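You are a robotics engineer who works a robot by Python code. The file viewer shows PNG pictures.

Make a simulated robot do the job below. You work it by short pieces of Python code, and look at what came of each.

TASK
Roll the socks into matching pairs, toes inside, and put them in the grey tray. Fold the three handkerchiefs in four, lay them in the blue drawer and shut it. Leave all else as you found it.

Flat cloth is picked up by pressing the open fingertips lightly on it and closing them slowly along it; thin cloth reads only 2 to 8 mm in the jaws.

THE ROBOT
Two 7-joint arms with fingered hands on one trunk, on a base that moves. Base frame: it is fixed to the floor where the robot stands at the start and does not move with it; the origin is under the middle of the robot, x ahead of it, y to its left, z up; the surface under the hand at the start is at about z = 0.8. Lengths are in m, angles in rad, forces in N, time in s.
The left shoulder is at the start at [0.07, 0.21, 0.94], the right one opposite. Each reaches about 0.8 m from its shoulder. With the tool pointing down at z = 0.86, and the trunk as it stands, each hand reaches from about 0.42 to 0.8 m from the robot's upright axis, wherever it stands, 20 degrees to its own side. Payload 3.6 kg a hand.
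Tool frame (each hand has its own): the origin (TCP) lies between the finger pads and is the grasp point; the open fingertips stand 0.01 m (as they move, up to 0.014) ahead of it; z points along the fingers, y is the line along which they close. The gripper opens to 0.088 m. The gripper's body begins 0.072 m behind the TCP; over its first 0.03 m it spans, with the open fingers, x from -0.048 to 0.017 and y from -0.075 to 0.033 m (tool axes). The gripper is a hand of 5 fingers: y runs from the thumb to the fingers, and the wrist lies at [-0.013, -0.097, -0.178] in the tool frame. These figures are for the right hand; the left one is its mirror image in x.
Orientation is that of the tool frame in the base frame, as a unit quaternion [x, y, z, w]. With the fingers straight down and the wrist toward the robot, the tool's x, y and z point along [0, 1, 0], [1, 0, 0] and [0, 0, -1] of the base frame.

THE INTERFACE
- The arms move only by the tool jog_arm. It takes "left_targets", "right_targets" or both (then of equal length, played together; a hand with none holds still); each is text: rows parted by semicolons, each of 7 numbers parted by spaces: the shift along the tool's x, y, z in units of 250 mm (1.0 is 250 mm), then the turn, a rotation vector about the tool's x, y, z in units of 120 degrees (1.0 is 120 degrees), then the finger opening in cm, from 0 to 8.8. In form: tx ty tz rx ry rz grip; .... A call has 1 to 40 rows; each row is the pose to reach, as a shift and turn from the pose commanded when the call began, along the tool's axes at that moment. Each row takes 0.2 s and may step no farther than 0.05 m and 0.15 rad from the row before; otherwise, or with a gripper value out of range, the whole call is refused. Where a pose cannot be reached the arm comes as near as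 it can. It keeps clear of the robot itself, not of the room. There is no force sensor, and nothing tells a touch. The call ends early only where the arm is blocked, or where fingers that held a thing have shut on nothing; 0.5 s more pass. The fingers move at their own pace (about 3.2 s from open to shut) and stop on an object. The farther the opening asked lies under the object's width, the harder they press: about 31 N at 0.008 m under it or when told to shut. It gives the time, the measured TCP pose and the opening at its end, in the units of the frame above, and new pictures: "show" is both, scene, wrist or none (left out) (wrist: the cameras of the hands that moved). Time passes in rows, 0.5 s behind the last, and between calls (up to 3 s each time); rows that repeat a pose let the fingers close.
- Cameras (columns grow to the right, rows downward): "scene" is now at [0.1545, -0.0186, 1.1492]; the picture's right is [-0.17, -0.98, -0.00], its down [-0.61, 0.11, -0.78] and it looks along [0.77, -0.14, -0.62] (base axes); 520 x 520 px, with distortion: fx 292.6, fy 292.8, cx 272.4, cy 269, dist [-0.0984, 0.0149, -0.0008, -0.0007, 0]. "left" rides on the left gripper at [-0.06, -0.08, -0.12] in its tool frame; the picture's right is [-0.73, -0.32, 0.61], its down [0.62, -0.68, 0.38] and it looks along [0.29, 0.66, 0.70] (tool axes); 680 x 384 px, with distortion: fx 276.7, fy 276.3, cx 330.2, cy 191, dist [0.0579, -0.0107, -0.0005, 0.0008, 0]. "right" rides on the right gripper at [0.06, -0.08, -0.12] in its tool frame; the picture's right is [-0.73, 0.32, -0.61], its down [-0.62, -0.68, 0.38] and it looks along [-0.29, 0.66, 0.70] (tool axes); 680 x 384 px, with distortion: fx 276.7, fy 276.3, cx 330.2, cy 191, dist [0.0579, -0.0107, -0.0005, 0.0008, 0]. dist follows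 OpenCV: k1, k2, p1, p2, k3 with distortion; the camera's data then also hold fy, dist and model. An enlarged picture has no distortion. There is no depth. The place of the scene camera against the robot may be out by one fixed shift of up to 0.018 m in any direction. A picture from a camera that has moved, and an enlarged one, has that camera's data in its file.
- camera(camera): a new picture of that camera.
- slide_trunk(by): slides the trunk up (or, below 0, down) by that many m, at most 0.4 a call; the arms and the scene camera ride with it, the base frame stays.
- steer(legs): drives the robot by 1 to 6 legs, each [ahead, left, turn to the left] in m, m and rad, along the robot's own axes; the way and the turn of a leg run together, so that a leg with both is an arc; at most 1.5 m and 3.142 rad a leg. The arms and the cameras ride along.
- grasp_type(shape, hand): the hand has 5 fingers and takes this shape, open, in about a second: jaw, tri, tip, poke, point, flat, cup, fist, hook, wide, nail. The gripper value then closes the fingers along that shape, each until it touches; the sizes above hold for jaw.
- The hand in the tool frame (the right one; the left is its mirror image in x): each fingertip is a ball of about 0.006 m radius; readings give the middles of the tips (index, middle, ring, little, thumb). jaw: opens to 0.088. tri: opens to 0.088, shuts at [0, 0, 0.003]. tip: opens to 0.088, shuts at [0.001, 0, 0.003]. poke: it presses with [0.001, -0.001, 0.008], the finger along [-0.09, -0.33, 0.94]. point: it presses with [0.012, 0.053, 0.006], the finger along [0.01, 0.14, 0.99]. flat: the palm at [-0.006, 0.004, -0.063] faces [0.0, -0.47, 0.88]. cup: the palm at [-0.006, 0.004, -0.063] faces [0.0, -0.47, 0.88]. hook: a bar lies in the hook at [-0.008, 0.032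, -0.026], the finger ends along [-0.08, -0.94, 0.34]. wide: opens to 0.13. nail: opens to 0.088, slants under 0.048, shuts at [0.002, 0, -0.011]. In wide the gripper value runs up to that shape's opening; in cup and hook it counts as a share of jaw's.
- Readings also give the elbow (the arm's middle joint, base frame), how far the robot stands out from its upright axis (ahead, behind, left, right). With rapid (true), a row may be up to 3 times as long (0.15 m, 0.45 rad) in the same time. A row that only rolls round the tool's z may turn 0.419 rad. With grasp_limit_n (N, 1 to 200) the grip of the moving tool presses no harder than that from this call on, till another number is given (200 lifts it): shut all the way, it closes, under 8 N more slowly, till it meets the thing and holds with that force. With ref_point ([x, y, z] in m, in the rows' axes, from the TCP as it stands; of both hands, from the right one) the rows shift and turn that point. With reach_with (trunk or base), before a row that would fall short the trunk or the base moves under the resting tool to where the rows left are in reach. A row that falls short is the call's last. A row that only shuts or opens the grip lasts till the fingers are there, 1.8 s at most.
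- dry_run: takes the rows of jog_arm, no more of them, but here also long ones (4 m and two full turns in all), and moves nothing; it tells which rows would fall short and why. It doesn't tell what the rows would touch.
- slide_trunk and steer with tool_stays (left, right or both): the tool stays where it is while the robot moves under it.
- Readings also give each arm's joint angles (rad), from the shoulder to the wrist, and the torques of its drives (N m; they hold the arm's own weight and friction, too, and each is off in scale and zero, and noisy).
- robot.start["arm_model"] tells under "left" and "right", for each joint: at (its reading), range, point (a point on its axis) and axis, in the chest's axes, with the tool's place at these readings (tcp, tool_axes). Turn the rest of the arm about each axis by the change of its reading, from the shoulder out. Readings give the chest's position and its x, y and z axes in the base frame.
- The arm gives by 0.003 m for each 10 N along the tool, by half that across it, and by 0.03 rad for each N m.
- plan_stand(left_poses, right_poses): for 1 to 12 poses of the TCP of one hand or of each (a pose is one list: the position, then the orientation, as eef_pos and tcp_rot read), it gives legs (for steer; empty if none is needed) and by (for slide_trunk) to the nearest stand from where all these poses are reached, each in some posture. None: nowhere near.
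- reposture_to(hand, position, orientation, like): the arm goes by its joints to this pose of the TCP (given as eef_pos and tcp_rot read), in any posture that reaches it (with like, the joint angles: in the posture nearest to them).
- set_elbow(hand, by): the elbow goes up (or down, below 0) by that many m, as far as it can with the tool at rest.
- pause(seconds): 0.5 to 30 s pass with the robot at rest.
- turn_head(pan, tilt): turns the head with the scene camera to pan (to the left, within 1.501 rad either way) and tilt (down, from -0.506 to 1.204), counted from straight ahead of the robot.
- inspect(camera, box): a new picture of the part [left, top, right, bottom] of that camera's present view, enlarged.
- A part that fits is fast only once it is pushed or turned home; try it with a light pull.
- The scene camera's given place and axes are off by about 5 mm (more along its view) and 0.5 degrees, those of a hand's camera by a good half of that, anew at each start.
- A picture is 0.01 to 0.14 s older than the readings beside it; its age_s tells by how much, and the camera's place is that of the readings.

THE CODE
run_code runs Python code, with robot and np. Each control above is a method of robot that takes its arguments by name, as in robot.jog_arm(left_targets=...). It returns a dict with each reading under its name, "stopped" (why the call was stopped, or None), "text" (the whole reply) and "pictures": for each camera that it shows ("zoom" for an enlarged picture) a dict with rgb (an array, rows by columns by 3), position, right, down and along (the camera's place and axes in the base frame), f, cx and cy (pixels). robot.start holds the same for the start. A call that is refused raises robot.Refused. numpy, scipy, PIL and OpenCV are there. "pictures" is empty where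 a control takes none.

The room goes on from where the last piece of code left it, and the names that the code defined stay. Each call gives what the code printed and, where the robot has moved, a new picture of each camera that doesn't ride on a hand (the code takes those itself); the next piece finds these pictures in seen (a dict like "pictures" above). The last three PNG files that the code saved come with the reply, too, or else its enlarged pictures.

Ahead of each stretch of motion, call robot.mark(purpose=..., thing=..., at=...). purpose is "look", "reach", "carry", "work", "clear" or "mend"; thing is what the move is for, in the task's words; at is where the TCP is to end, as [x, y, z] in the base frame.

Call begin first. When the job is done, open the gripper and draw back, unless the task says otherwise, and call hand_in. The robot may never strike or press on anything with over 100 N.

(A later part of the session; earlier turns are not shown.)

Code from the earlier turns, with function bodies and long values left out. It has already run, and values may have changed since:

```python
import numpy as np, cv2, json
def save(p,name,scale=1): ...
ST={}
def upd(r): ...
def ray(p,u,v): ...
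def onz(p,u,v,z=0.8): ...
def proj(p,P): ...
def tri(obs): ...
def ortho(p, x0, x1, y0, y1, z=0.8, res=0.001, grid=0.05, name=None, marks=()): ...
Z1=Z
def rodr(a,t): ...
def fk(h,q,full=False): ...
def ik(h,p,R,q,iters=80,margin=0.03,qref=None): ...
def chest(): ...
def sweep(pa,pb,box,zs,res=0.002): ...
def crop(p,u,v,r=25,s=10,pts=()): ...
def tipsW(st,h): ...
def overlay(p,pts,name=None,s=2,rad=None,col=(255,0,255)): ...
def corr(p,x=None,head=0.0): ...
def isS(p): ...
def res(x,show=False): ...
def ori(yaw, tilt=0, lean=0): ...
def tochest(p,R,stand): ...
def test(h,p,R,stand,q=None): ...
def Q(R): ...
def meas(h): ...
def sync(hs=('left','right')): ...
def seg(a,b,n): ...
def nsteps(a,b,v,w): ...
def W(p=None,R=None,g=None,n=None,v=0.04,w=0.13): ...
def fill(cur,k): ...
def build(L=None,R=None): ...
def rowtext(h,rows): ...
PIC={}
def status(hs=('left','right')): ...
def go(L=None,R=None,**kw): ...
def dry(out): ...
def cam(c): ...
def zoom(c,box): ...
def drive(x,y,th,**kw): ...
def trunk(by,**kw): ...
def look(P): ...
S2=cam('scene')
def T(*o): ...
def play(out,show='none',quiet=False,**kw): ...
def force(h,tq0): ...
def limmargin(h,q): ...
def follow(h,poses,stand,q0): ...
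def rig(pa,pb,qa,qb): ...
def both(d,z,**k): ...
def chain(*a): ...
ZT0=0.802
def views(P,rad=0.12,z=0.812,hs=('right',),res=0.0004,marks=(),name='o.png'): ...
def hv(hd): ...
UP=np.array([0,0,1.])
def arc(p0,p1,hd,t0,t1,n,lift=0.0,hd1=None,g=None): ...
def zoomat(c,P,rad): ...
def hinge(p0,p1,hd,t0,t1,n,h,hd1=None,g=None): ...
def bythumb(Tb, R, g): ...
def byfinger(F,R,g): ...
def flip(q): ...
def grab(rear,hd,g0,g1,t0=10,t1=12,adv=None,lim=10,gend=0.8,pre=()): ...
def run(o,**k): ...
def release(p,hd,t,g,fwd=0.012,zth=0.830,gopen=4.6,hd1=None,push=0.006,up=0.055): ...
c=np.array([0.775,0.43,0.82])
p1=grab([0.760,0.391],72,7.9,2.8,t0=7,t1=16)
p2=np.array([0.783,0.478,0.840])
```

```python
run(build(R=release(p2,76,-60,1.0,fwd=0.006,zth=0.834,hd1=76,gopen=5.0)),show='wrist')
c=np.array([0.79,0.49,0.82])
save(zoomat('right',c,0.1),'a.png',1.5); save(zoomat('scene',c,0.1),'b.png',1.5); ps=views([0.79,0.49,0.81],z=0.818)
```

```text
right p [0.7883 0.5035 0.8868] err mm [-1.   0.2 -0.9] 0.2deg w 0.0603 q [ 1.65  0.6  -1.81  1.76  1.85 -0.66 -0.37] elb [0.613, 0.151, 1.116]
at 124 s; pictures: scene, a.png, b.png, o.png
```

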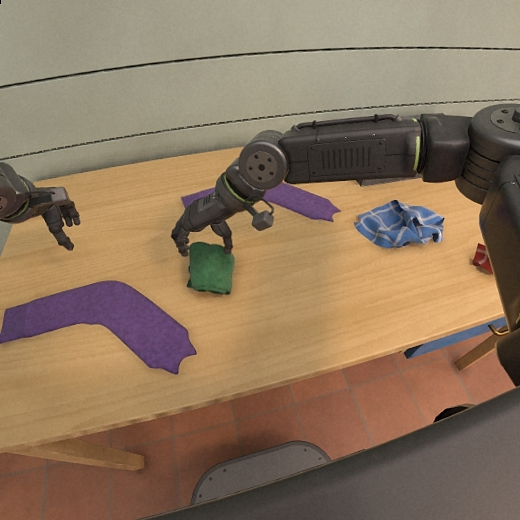

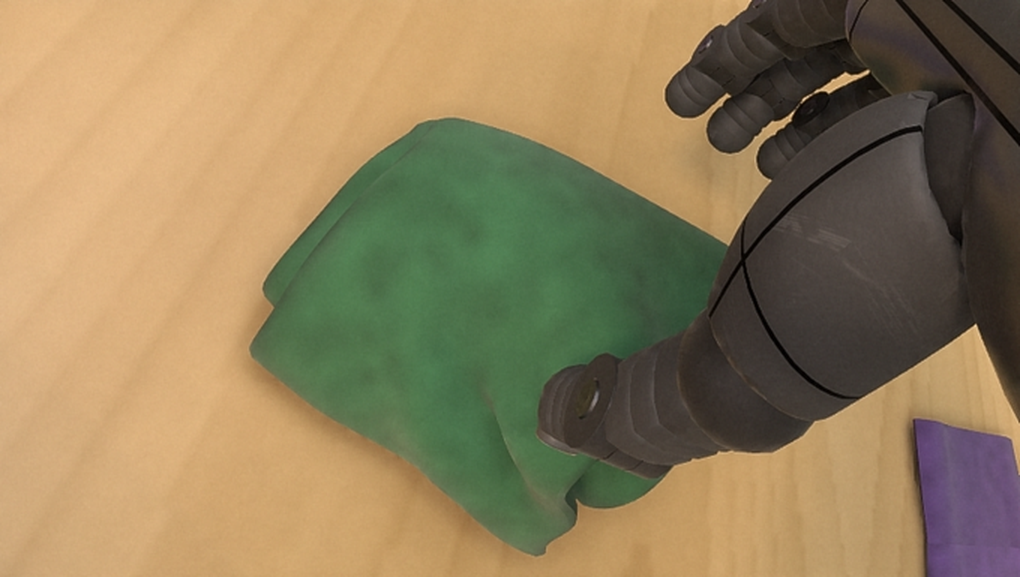

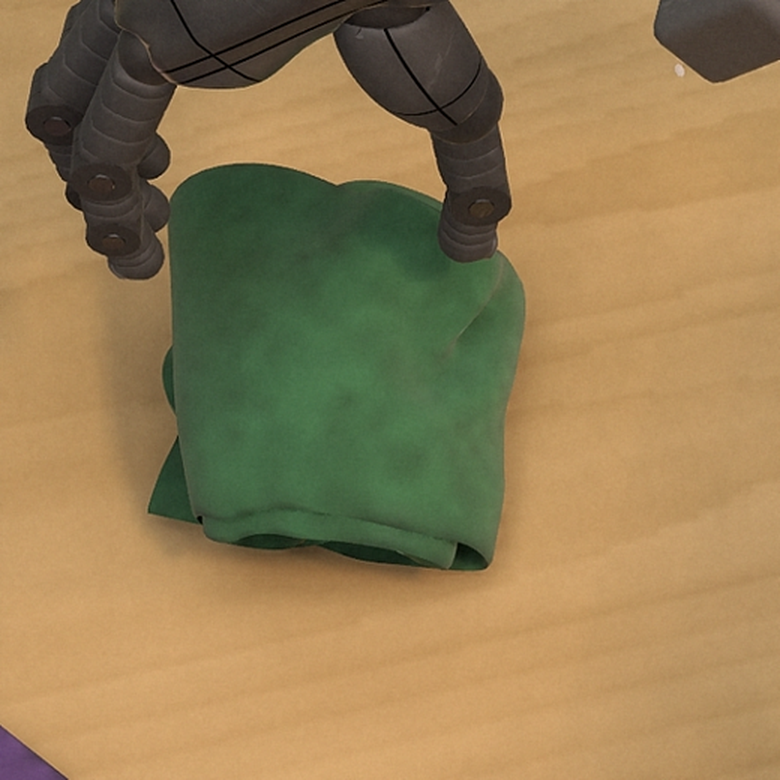

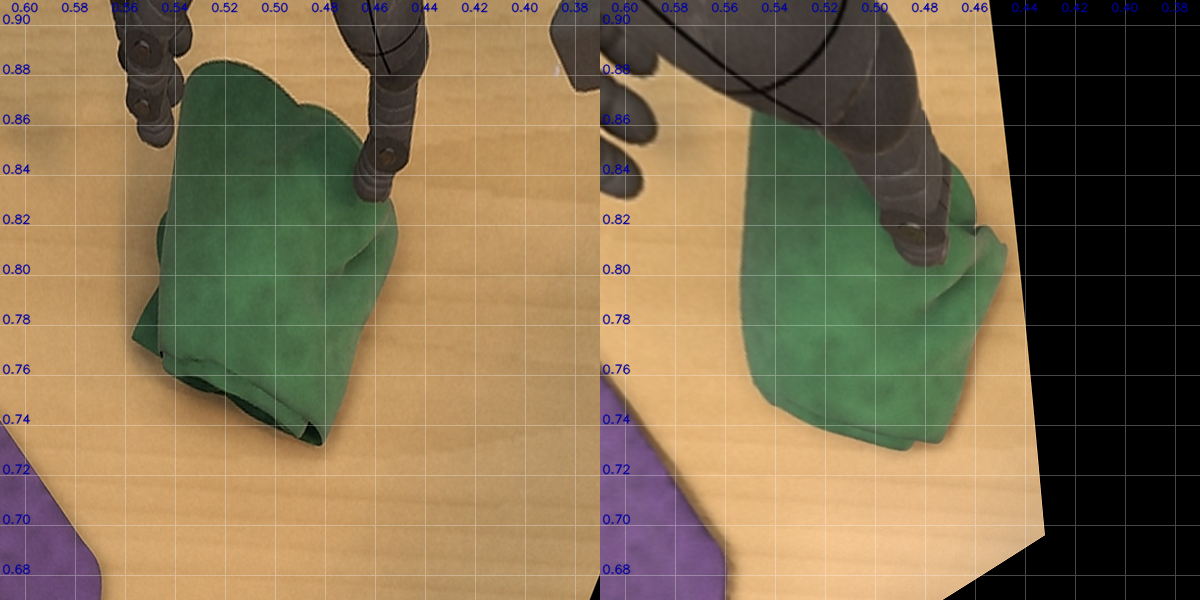

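```python
ortho(corr(Z1),0.58,1.12,0.12,0.97,z=0.807,res=0.0007,grid=0.05,name='a.png')
S3=cam('scene'); ortho(S3,0.58,1.12,0.12,0.97,z=0.807,res=0.0007,grid=0.05,name='b.png')
ortho(S2,0.58,1.12,0.12,0.97,z=0.807,res=0.0007,grid=0.05,name='c.png')
stations=[([0.65,0.60],36,0.012),([0.72,0.655],37,0.02),([0.775,0.71],55,0.025),([0.80,0.78],85,0.03),([0.80,0.87],88,0.03)]
tl=[0,15,0,-15,-30,-45,-58]
for sx,sy,th in((0.2,0.75,-0.05),(0.25,0.8,-0.05),(0.28,0.75,-0.05),(0.28,0.88,-0.05),(0.22,0.88,-0.05),(0.25,0.7,0.15)):
  for cz in(1.1,):
    out=[]
    for xy,h_,dz in stations:
        Qs,E=follow('right',[([xy[0],xy[1],ZT0+dz],ori(h_,t)) for t in tl],(sx,sy,th,cz),ST['right_joint angles'])
        out.append(''.join('.' if e<0.003 else 'X' for e in E))
    print(sx,sy,th,cz,out)
```

```text
0.2 0.75 -0.05 1.1 ['.......', '......X', '.....XX', '....XXX', 'X.XXXXX']
0.25 0.8 -0.05 1.1 ['.......', '.......', '......X', '......X', '.....XX']
0.28 0.75 -0.05 1.1 ['.......', '.......', '.......', '......X', '.....XX']
0.28 0.88 -0.05 1.1 ['.......', '.......', '.......', '.......', '.......']
0.22 0.88 -0.05 1.1 ['.......', '.......', '......X', '......X', '.....XX']
0.25 0.7 0.15 1.1 ['.X.....', '.......', '......X', '......X', '.....XX']
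at 124 s; pictures: a.png, b.png, c.png
```

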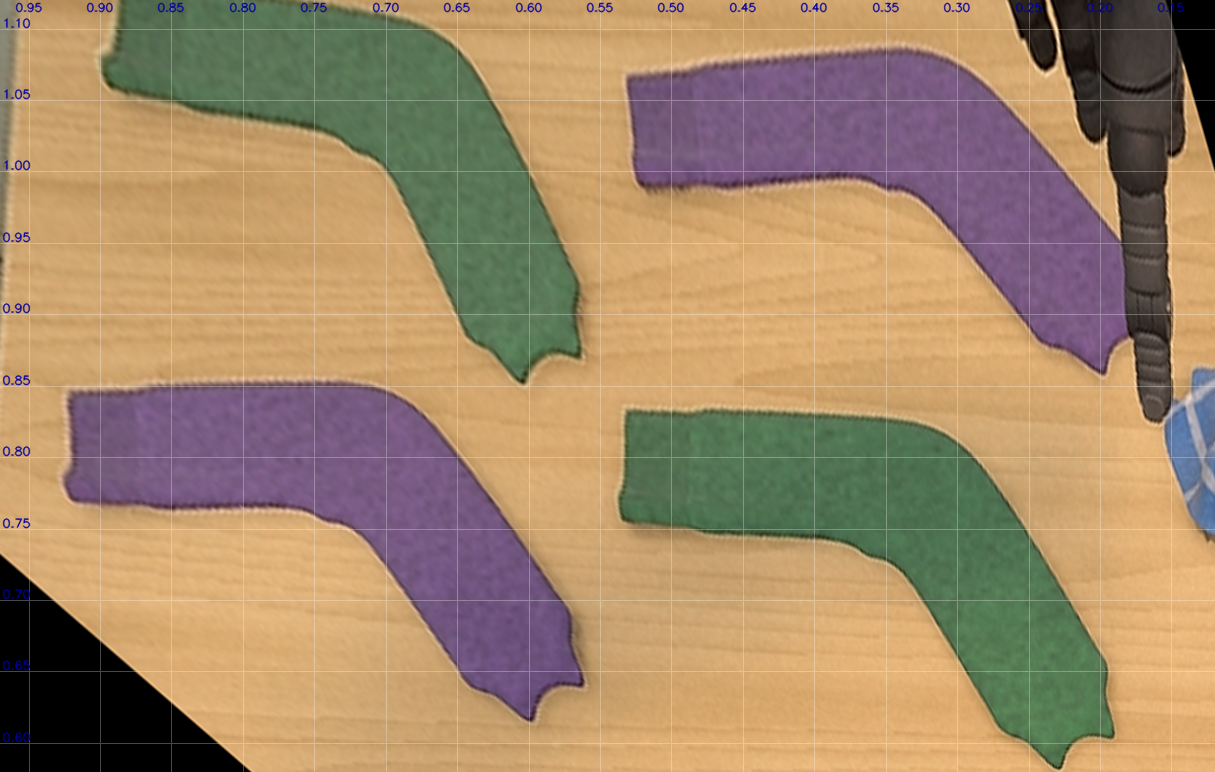

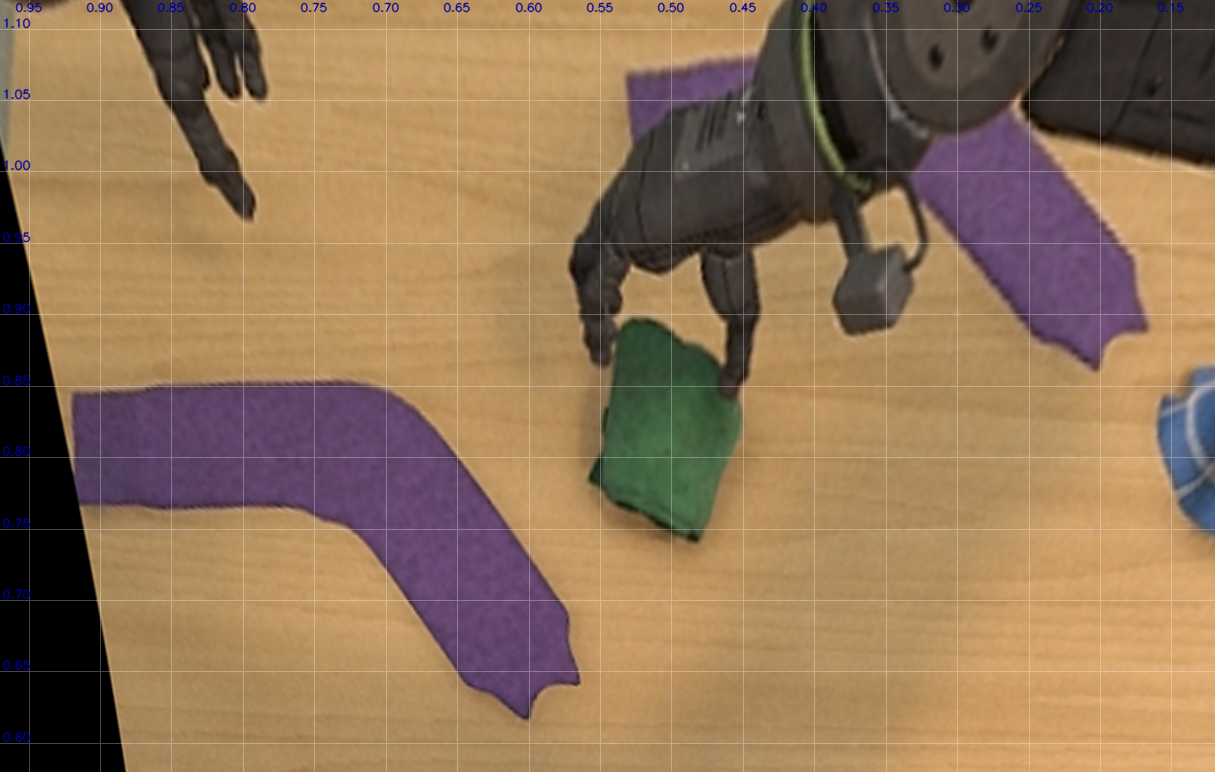

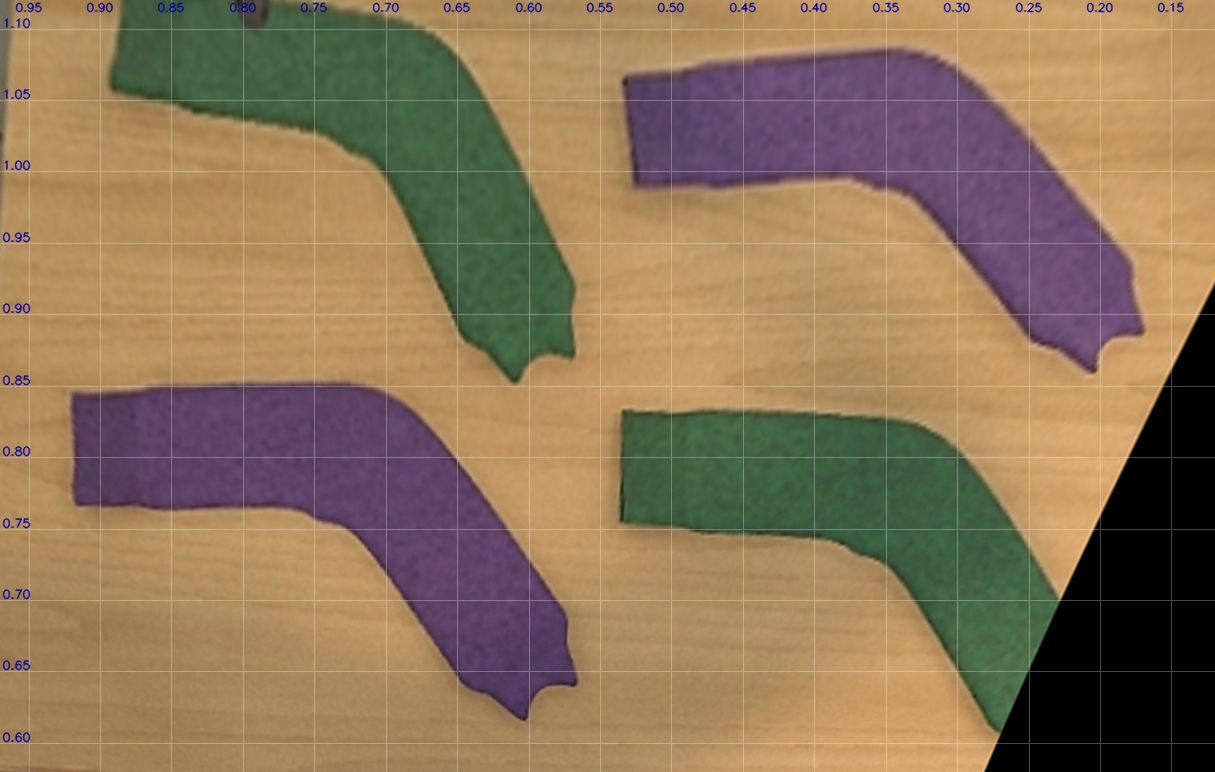

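```python
pl=np.array([1.027,0.502,0.835]); pr=np.array([0.907,0.2155,0.835])
robot.mark(purpose='reach',thing='far purple sock',at=[1.027,0.502,0.809])
D=np.array([0,0,-0.0265])
run(build(L=[W([0.95,0.66,0.93],ori(0),4.0),W([1.02,0.52,0.87],ori(4)),W(pl,v=0.025),W(pl+D,v=0.012),W(n=1),W(g=0,n=9),W(n=2)],
          R=[W([0.83,0.39,0.915],ori(60,2),4.0),W([0.90,0.235,0.87],ori(40)),W(pr,v=0.025),W(pr+D,v=0.012),W(n=1),W(g=0,n=9),W(n=2)]),show='wrist',grasp_limit_n=12)
for h in('left','right'): print(np.array(ST[h+'_fingertips']))
save(zoom('left',[260,130,480,380]),'a.png',1.2); save(zoom('right',[180,130,400,380]),'b.png',1.2)
```

```text
left hand would fall short: row 11, 12, 13, 14, 15, 16, 17, 18, 19, 20, 21, 22, 23, 24, 25, 26 (row 11: the arm is stretched; short by 0.009 m and 0.0 rad; the last pose is in reach with the trunk moved by -0.05 m; with reach_with the robot looks for a place from which the rows are in reach)
left fingertips at the last pose, as now bent (base frame): [[1.057, 0.499, 0.806], [1.056, 0.513, 0.806], [1.055, 0.527, 0.809], [1.057, 0.539, 0.819], [0.996, 0.5, 0.806]]
right fingertips at the last pose, as now bent (base frame): [[0.932, 0.244, 0.806], [0.941, 0.233, 0.806], [0.95, 0.222, 0.809], [0.959, 0.213, 0.82], [0.878, 0.191, 0.807]]
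Traceback (most recent call last):
  File "code46", line 4, in <module>
    run(build(L=[W([0.95,0.66,0.93],ori(0),4.0),W([1.02,0.52,0.87],ori(4)),W(pl,v=0.025),W(pl+D,v=0.012),W(n=1),W(g=0,n=9),W(n=2)],
    ~~~^^^^^^^^^^^^^^^^^^^^^^^^^^^^^^^^^^^^^^^^^^^^^^^^^^^^^^^^^^^^^^^^^^^^^^^^^^^^^^^^^^^^^^^^^^^^^^^^^^^^^^^^^^^^^^^^^^^^^^^^^^^^
  File "code39", line 3, in run
    if 'every row' not in r['text']: print(r['text']); raise RuntimeError('reach')
                                                       ^^^^^^^^^^^^^^^^^^^^^^^^^^^
RuntimeError: reach
at 124 s; pictures: scene
```

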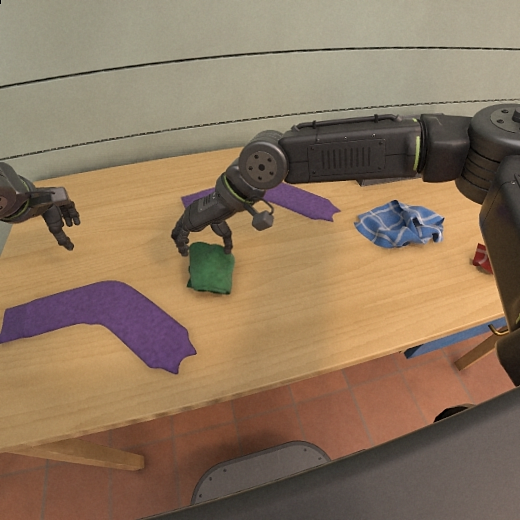

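```python
drive(0.31,0.40,-0.05)
run(build(L=[W([0.96,0.56,0.91],ori(0),4.0),W([1.02,0.51,0.87],ori(4)),W(pl,v=0.025),W(pl+D,v=0.012),W(n=1),W(g=0,n=9),W(n=2)],
          R=[W([0.85,0.31,0.90],ori(60,2),4.0),W([0.90,0.228,0.87],ori(40)),W(pr,v=0.025),W(pr+D,v=0.012),W(n=1),W(g=0,n=9),W(n=2)]),show='wrist',grasp_limit_n=12)
for h in('left','right'): print(np.array(ST[h+'_fingertips']))
save(zoom('left',[260,130,480,380]),'a.png',1.2); save(zoom('right',[180,130,400,380]),'b.png',1.2)
```

```text
stand [0.3142, 0.3995, -0.05] None
left p [1.0276 0.5013 0.8112] err mm [ 0.6 -0.7  2.7] 0.4deg w 0.01 q [ 1.58  0.3  -2.05  0.98  1.24 -0.77  1.1 ] elb [0.695, 0.657, 1.091]
right p [0.9069 0.2154 0.8108] err mm [-0.1 -0.1  2.3] 0.3deg w 0.007 q [ 1.6   0.71 -1.98  1.47  1.64 -0.54 -0.02] elb [0.611, -0.007, 1.097]
[[-0.0058  0.0107  0.0028]
 [ 0.0088  0.0089  0.0014]
 [ 0.023   0.0061  0.0006]
 [ 0.0357  0.0065 -0.011 ]
 [-0.0007 -0.0034 -0.0004]]
[[ 0.0047  0.0092  0.0024]
 [-0.0089  0.0089  0.0025]
 [-0.0224  0.004  -0.0002]
 [-0.0359  0.0065 -0.0103]
 [ 0.0009 -0.0039  0.0001]]
at 132 s; pictures: scene, a.png, b.png
```

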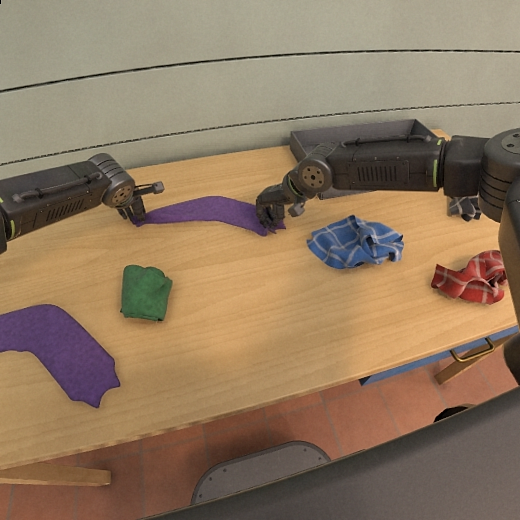

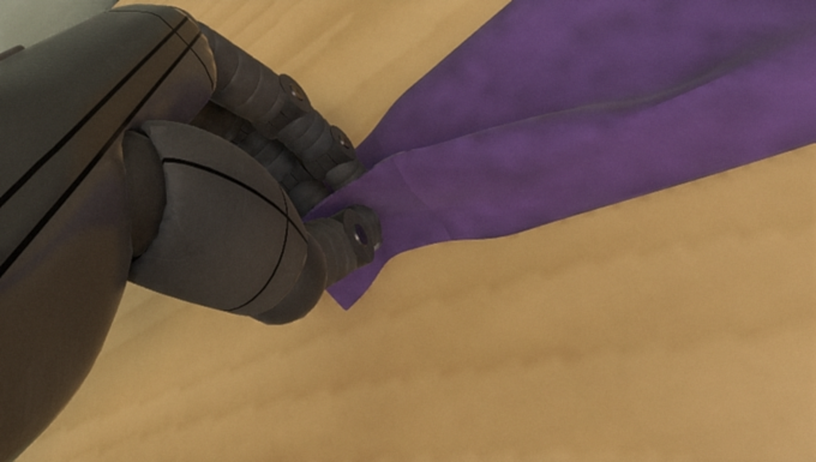

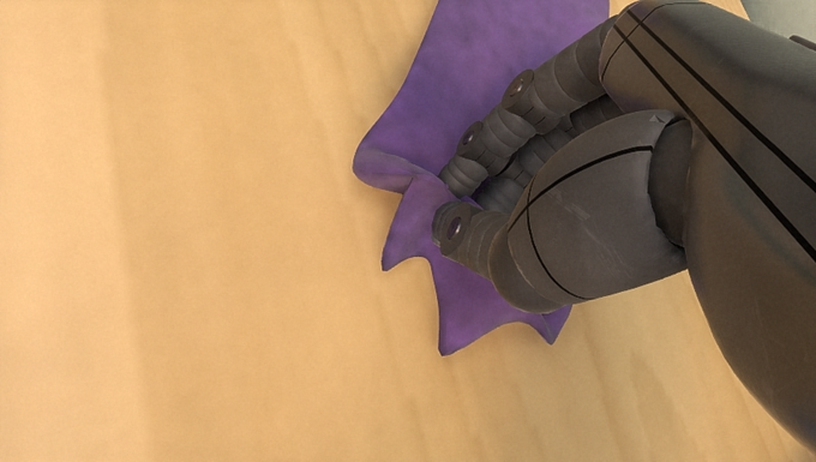

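```python
ang,f=rig([1.025,0.528],[0.871,0.186],[0.803,0.919],[0.627,0.583]); tl_,tr_=f(pl),f(pr); print(ang,tl_,tr_)
ch=(tl_-tr_)/np.linalg.norm(tl_-tr_); n=np.array([ch[1],-ch[0]]); fd=hv(36)[:2]
tl_=tl_-0.006*ch; 
robot.mark(purpose='carry',thing='purple sock',at=[tl_[0],tl_[1],0.816])
off=np.array([0.13,-0.445])
run(build(L=[W(pl+[0,0,0.005],v=0.012),W(np.r_[tl_+off,0.98],ori(4+ang),v=0.03)],R=[W(pr+[0,0,0.005],v=0.012),W(np.r_[tr_+off,0.98],ori(40+ang),v=0.03)]))
drive(0.265,0.85,-0.05); look([0.74,0.76,0.81]); status()
run(build(**chain(both(0.08,0.91,v=0.025),both(0.075,0.875,v=0.012),both(0.045,0.858,v=0.012))),show='wrist')
save(PIC['left'],'a.png',1.2); save(PIC['right'],'b.png',1.2); save(zoomat('scene',[0.76,0.75,0.83],0.26),'c.png',1.8)
```

```text
-3.404299635285105 [0.8025 0.8911] [0.6657 0.6122]
left p [0.9294 0.4402 0.9798] err mm [-0.4 -0.5 -0.2] 0.3deg w 0.0096 q [ 1.98  0.42 -1.97  1.56  1.32 -1.12  1.29] elb [0.668, 0.692, 1.207]
right p [0.7955 0.1683 0.9801] err mm [-0.2  1.1  0.1] 0.1deg w 0.0059 q [ 2.03  1.14 -1.92  2.03  1.64 -0.91  0.21] elb [0.499, -0.088, 1.16]
stand [0.261, 0.8488, -0.046] None
left p [0.8784 0.8929 0.9798] err mm [-0.1  0.2  0. ] 0.1deg w 0.0096 q [ 1.98  0.42 -1.97  1.56  1.32 -1.12  1.29] elb [0.615, 1.143, 1.207]
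right p [0.7464 0.6202 0.9807] err mm [-0.2  0.3  0.4] 0.0deg w 0.0059 q [ 2.03  1.14 -1.92  2.03  1.64 -0.91  0.21] elb [0.452, 0.362, 1.16]
left p [0.84   0.8656 0.8586] err mm [-0.2 -0.2  0.6] 0.0deg w 0.0096 q [ 1.81  0.35 -2.08  1.68  1.03 -1.06  1.64] elb [0.635, 1.123, 1.157]
right p [0.7057 0.5921 0.8585] err mm [-0.4 -0.3  0.5] 0.1deg w 0.0059 q [ 1.84  1.29 -2.1   2.15  1.32 -0.67  0.26] elb [0.418, 0.342, 1.116]
at 143 s; pictures: scene, a.png, b.png, c.png
```

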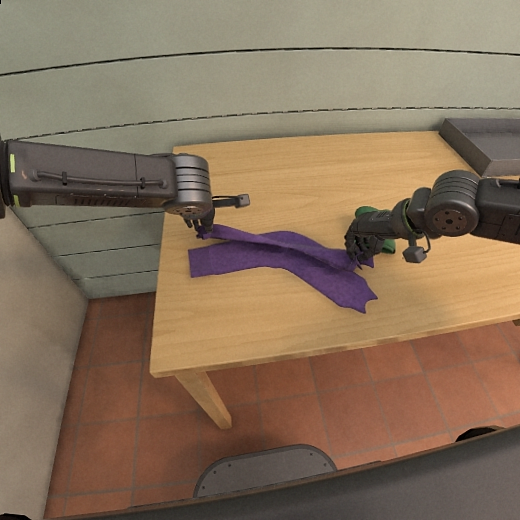

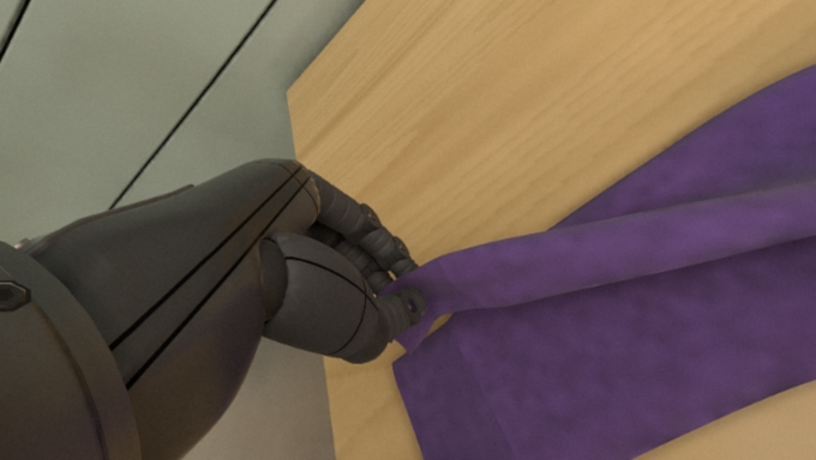

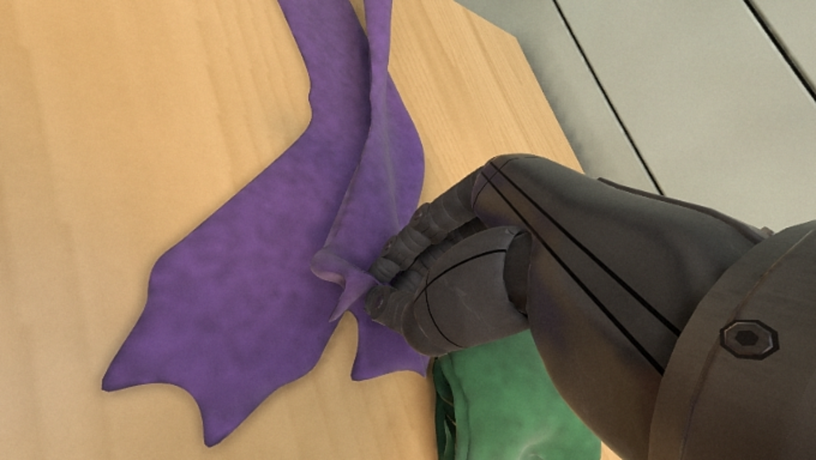

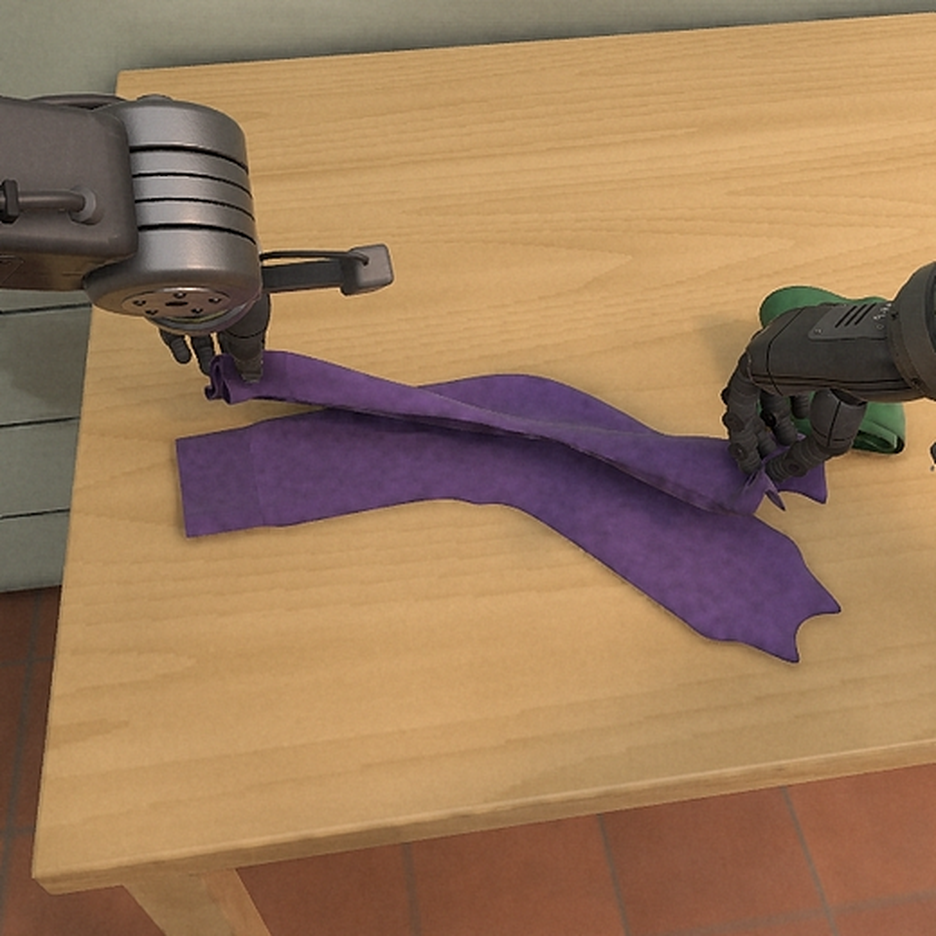

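```python
tl2=tl_-0.008*n; tr2=tr_-0.008*n-0.002*fd
run(build(L=[W(np.r_[tl2+0.015*n,0.835],v=0.012),W(np.r_[tl2,0.8155],v=0.012),W(g=4.6,n=9),W(np.r_[tl2,0.85],v=0.015),W([0.80,1.0,0.92]),W([0.80,1.13,0.95])],
          R=[W(np.r_[tr2+0.015*n,0.835],v=0.012),W(np.r_[tr2,0.8155],v=0.012),W(np.r_[tr2-0.012*fd,0.8155],g=4.0,n=9),W(np.r_[tr2-0.012*fd,0.85],v=0.015),W(np.r_[tr2-0.025*fd,0.875],ori(36),5.0),W()]),show='wrist')
c=np.array([0.65,0.60,0.815])
save(zoomat('right',c,0.08),'a.png',1.5); save(zoomat('scene',[0.75,0.75,0.82],0.22),'b.png',1.7); ps=views([0.69,0.64,0.81],z=0.81)
```

```text
left p [0.7999 1.1313 0.9496] err mm [-0.1  1.3 -0.4] 0.2deg w 0.0451 q [ 2.13  1.2  -2.14  2.    1.2  -1.03  0.97] elb [0.474, 1.326, 1.159]
right p [0.6364 0.6004 0.8749] err mm [-0.2  0.6 -0.1] 0.1deg w 0.0496 q [ 1.83  1.49 -2.03  2.42  1.21 -0.8   0.36] elb [0.36, 0.329, 1.101]
at 149 s; pictures: scene, a.png, b.png, o.png
```

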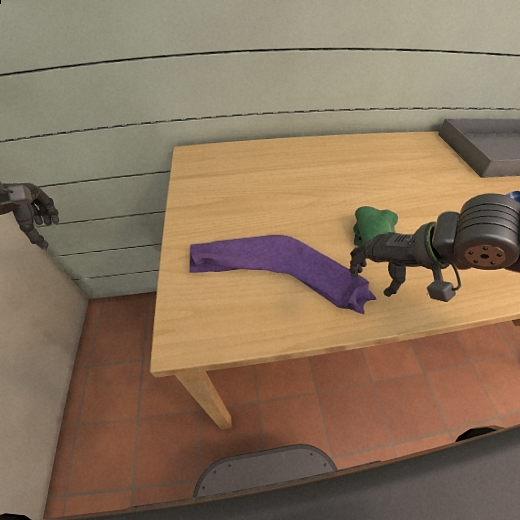

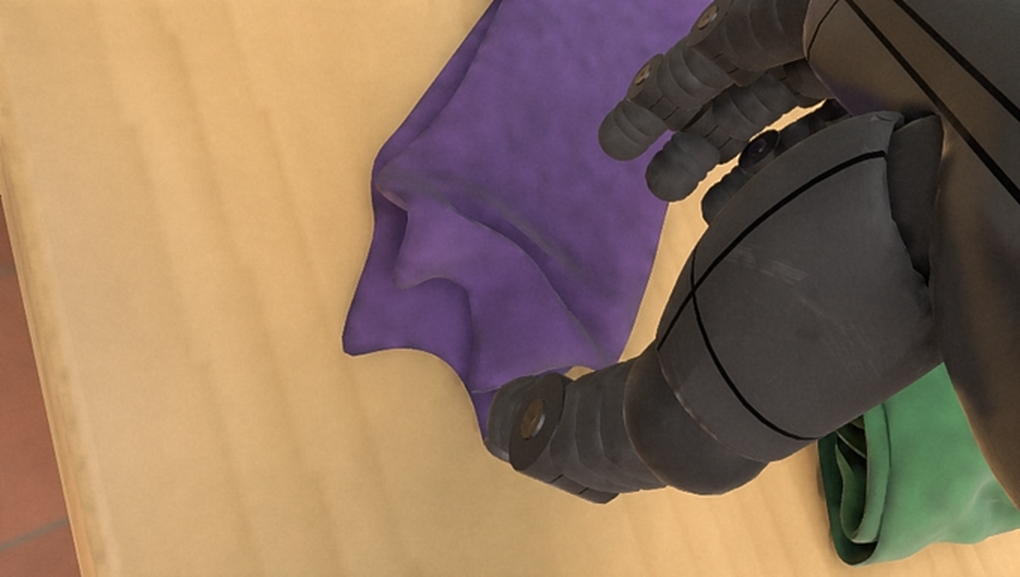

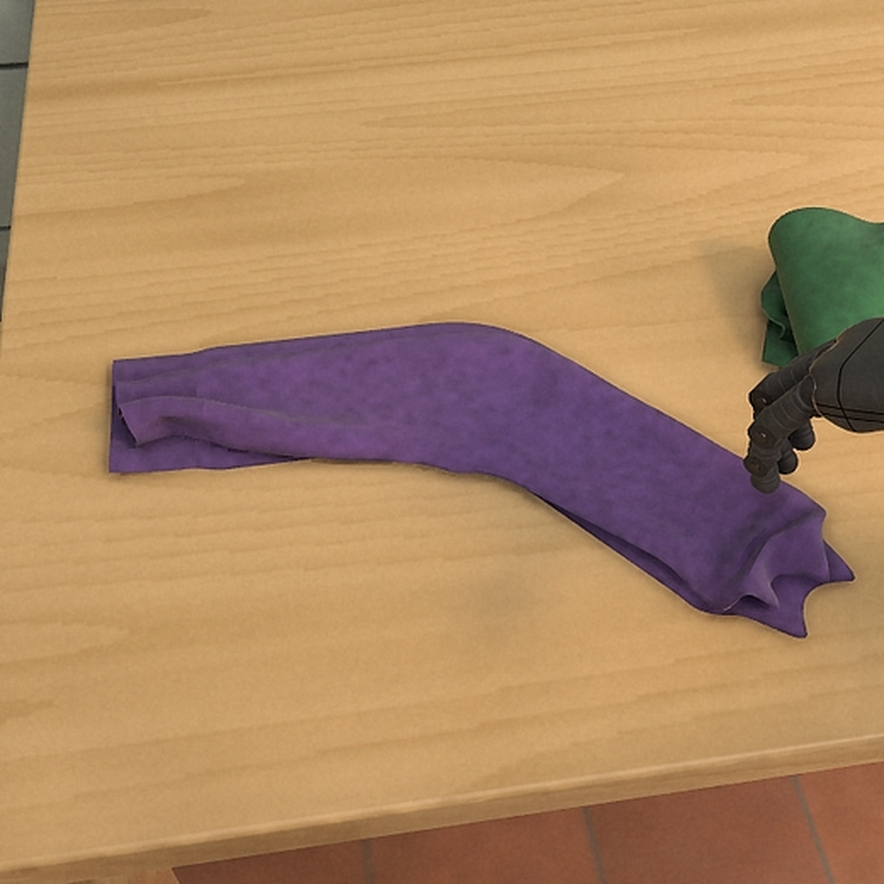

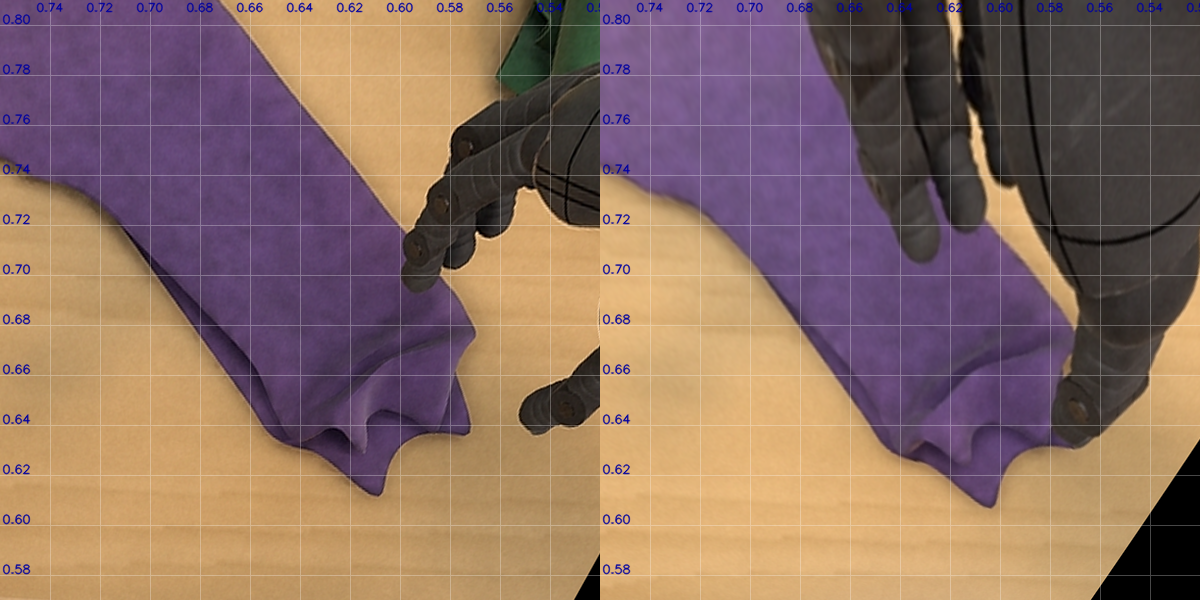

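```python
hd=37; u=hv(hd)
c0=np.array([0.630,0.594,0.8092])+0.0275*u; c1=c0+0.018*u
robot.mark(purpose='work',thing='purple socks',at=list(c1+0.09*u+0.02*UP))
run(build(R=[W(c0+0.025*UP,ori(hd),4.4,n=3),W(c0,v=0.01),W(n=1),W(c1,g=0.5,n=9),W(g=0,n=2)]),show='wrist',grasp_limit_n=12)
save(zoom('right',[180,130,400,380]),'a.png',1.2)
c2=c1+0.088*u; c2[2]=0.834
run(build(R=hinge(c1,c2,hd,0,-52,11,0.028)),show='wrist')
save(zoom('right',[160,100,420,380]),'b.png',1.2); save(zoomat('scene',c2,0.11),'c.png',1.5)
```

```text
right p [0.6668 0.6227 0.8116] err mm [0.5 1.3 2.4] 0.4deg w 0.0096 q [ 1.67  1.27 -2.11  2.27  0.94 -0.63  0.58] elb [0.423, 0.344, 1.098]
right p [0.7366 0.6763 0.8347] err mm [-0.   2.   0.7] 0.3deg w 0.0059 q [ 1.8   0.35 -2.22  1.38  1.98 -1.33  0.17] elb [0.61, 0.54, 1.152]
at 156 s; pictures: scene, a.png, b.png, c.png
```

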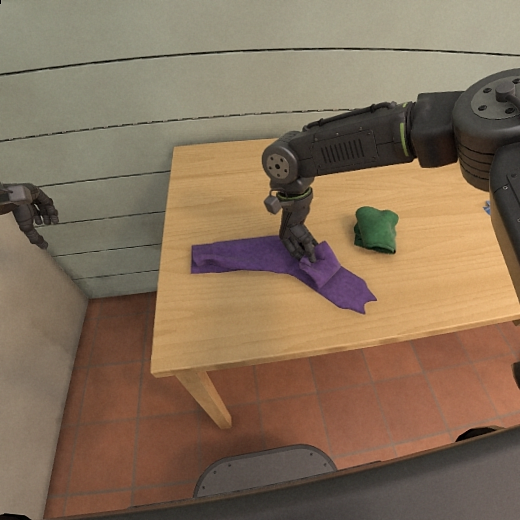

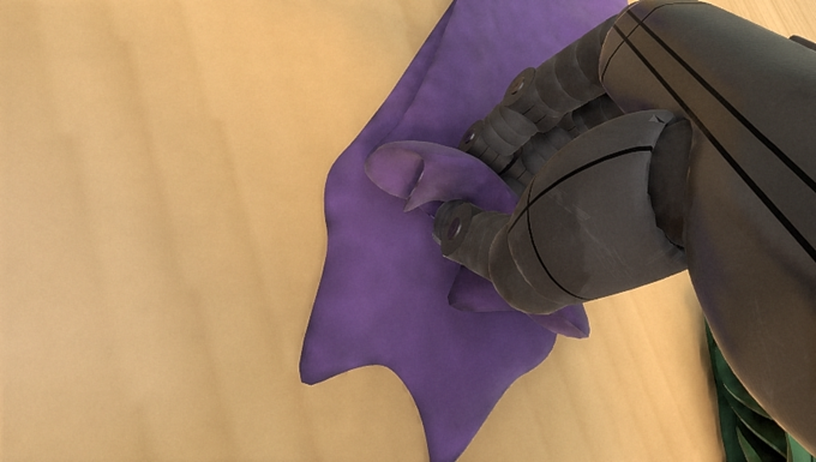

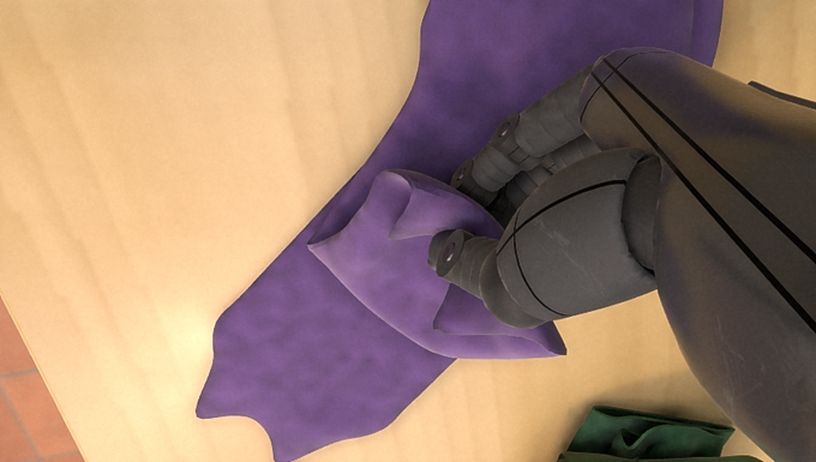

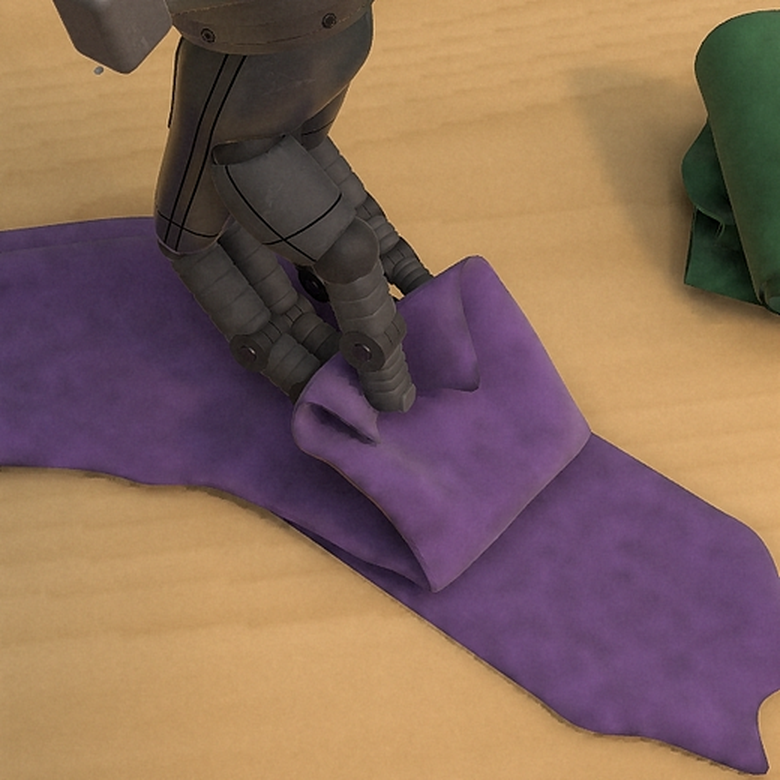

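```python
c3=c2-0.002*u; c3[2]=0.826
c4=c3+0.003*u+0.003*UP
run(build(R=[W(c3,ori(hd,-45),v=0.008),W(c4,g=1.8,n=4),W(c4+0.025*u+0.005*UP,ori(hd,-36),g=2.8,v=0.01),W(c4+0.025*u+0.04*UP,ori(hd,-22),g=3.5,v=0.02),W(c4-0.06*u+0.05*UP,ori(hd,0),g=3.5)]),show='wrist')
save(zoomat('scene',c2-0.04*u,0.11),'b.png',1.5); ps=views([0.70,0.65,0.81],z=0.81)
```

```text
right p [0.6893 0.6392 0.8791] err mm [-0.2  0.4  0.1] 0.4deg w 0.034 q [ 1.94  1.2  -2.14  2.27  1.2  -0.73  0.53] elb [0.44, 0.352, 1.135]
at 160 s; pictures: scene, b.png, o.png
```

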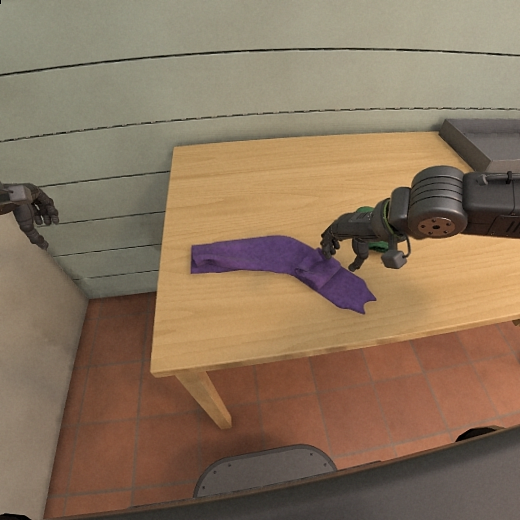

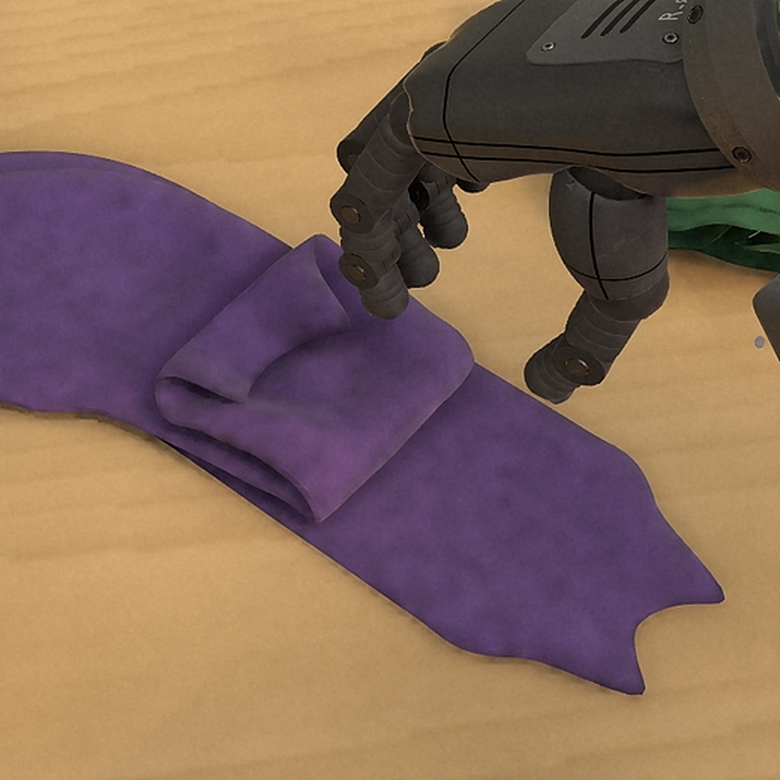

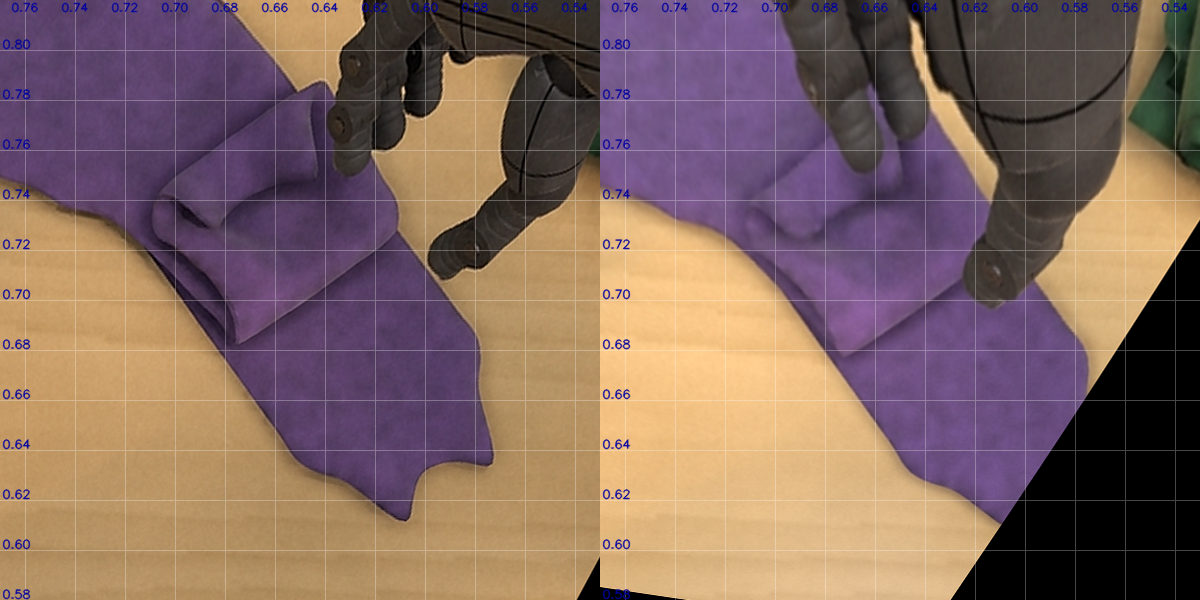

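```python
hd=36; u=hv(hd); N0=np.array([0.629,0.594,0.809])
c0=N0+0.0265*u; c1=c0+0.014*u
robot.mark(purpose='work',thing='purple socks',at=list(N0+0.13*u+0.02*UP))
run(build(R=[W(c0+0.025*UP,ori(hd),3.5,n=2),W(c0,v=0.01),W(n=1),W(c1,g=0.3,n=7),W(g=0,n=2)]),show='wrist',grasp_limit_n=12)
save(zoom('right',[180,130,400,380]),'a.png',1.2)
if ST['right_gripper_width']>0.004:
    c2=N0+0.126*u; c2[2]=0.84
    run(build(R=hinge(c1,c2,hd,0,-48,10,0.033)),show='wrist')
    save(zoom('right',[160,100,420,380]),'b.png',1.2); save(zoomat('scene',c2,0.11),'c.png',1.5)
```

```text
right p [0.6612 0.618  0.8107] err mm [-0.6  0.2  1.7] 0.3deg w 0.0085 q [ 1.71  1.29 -2.15  2.28  0.93 -0.63  0.59] elb [0.417, 0.342, 1.1]
right p [0.7307 0.6687 0.8404] err mm [-0.2  0.6  0.4] 0.3deg w 0.0052 q [ 1.8   0.45 -2.15  1.5   1.88 -1.31  0.24] elb [0.598, 0.51, 1.152]
at 166 s; pictures: scene, a.png, b.png, c.png
```

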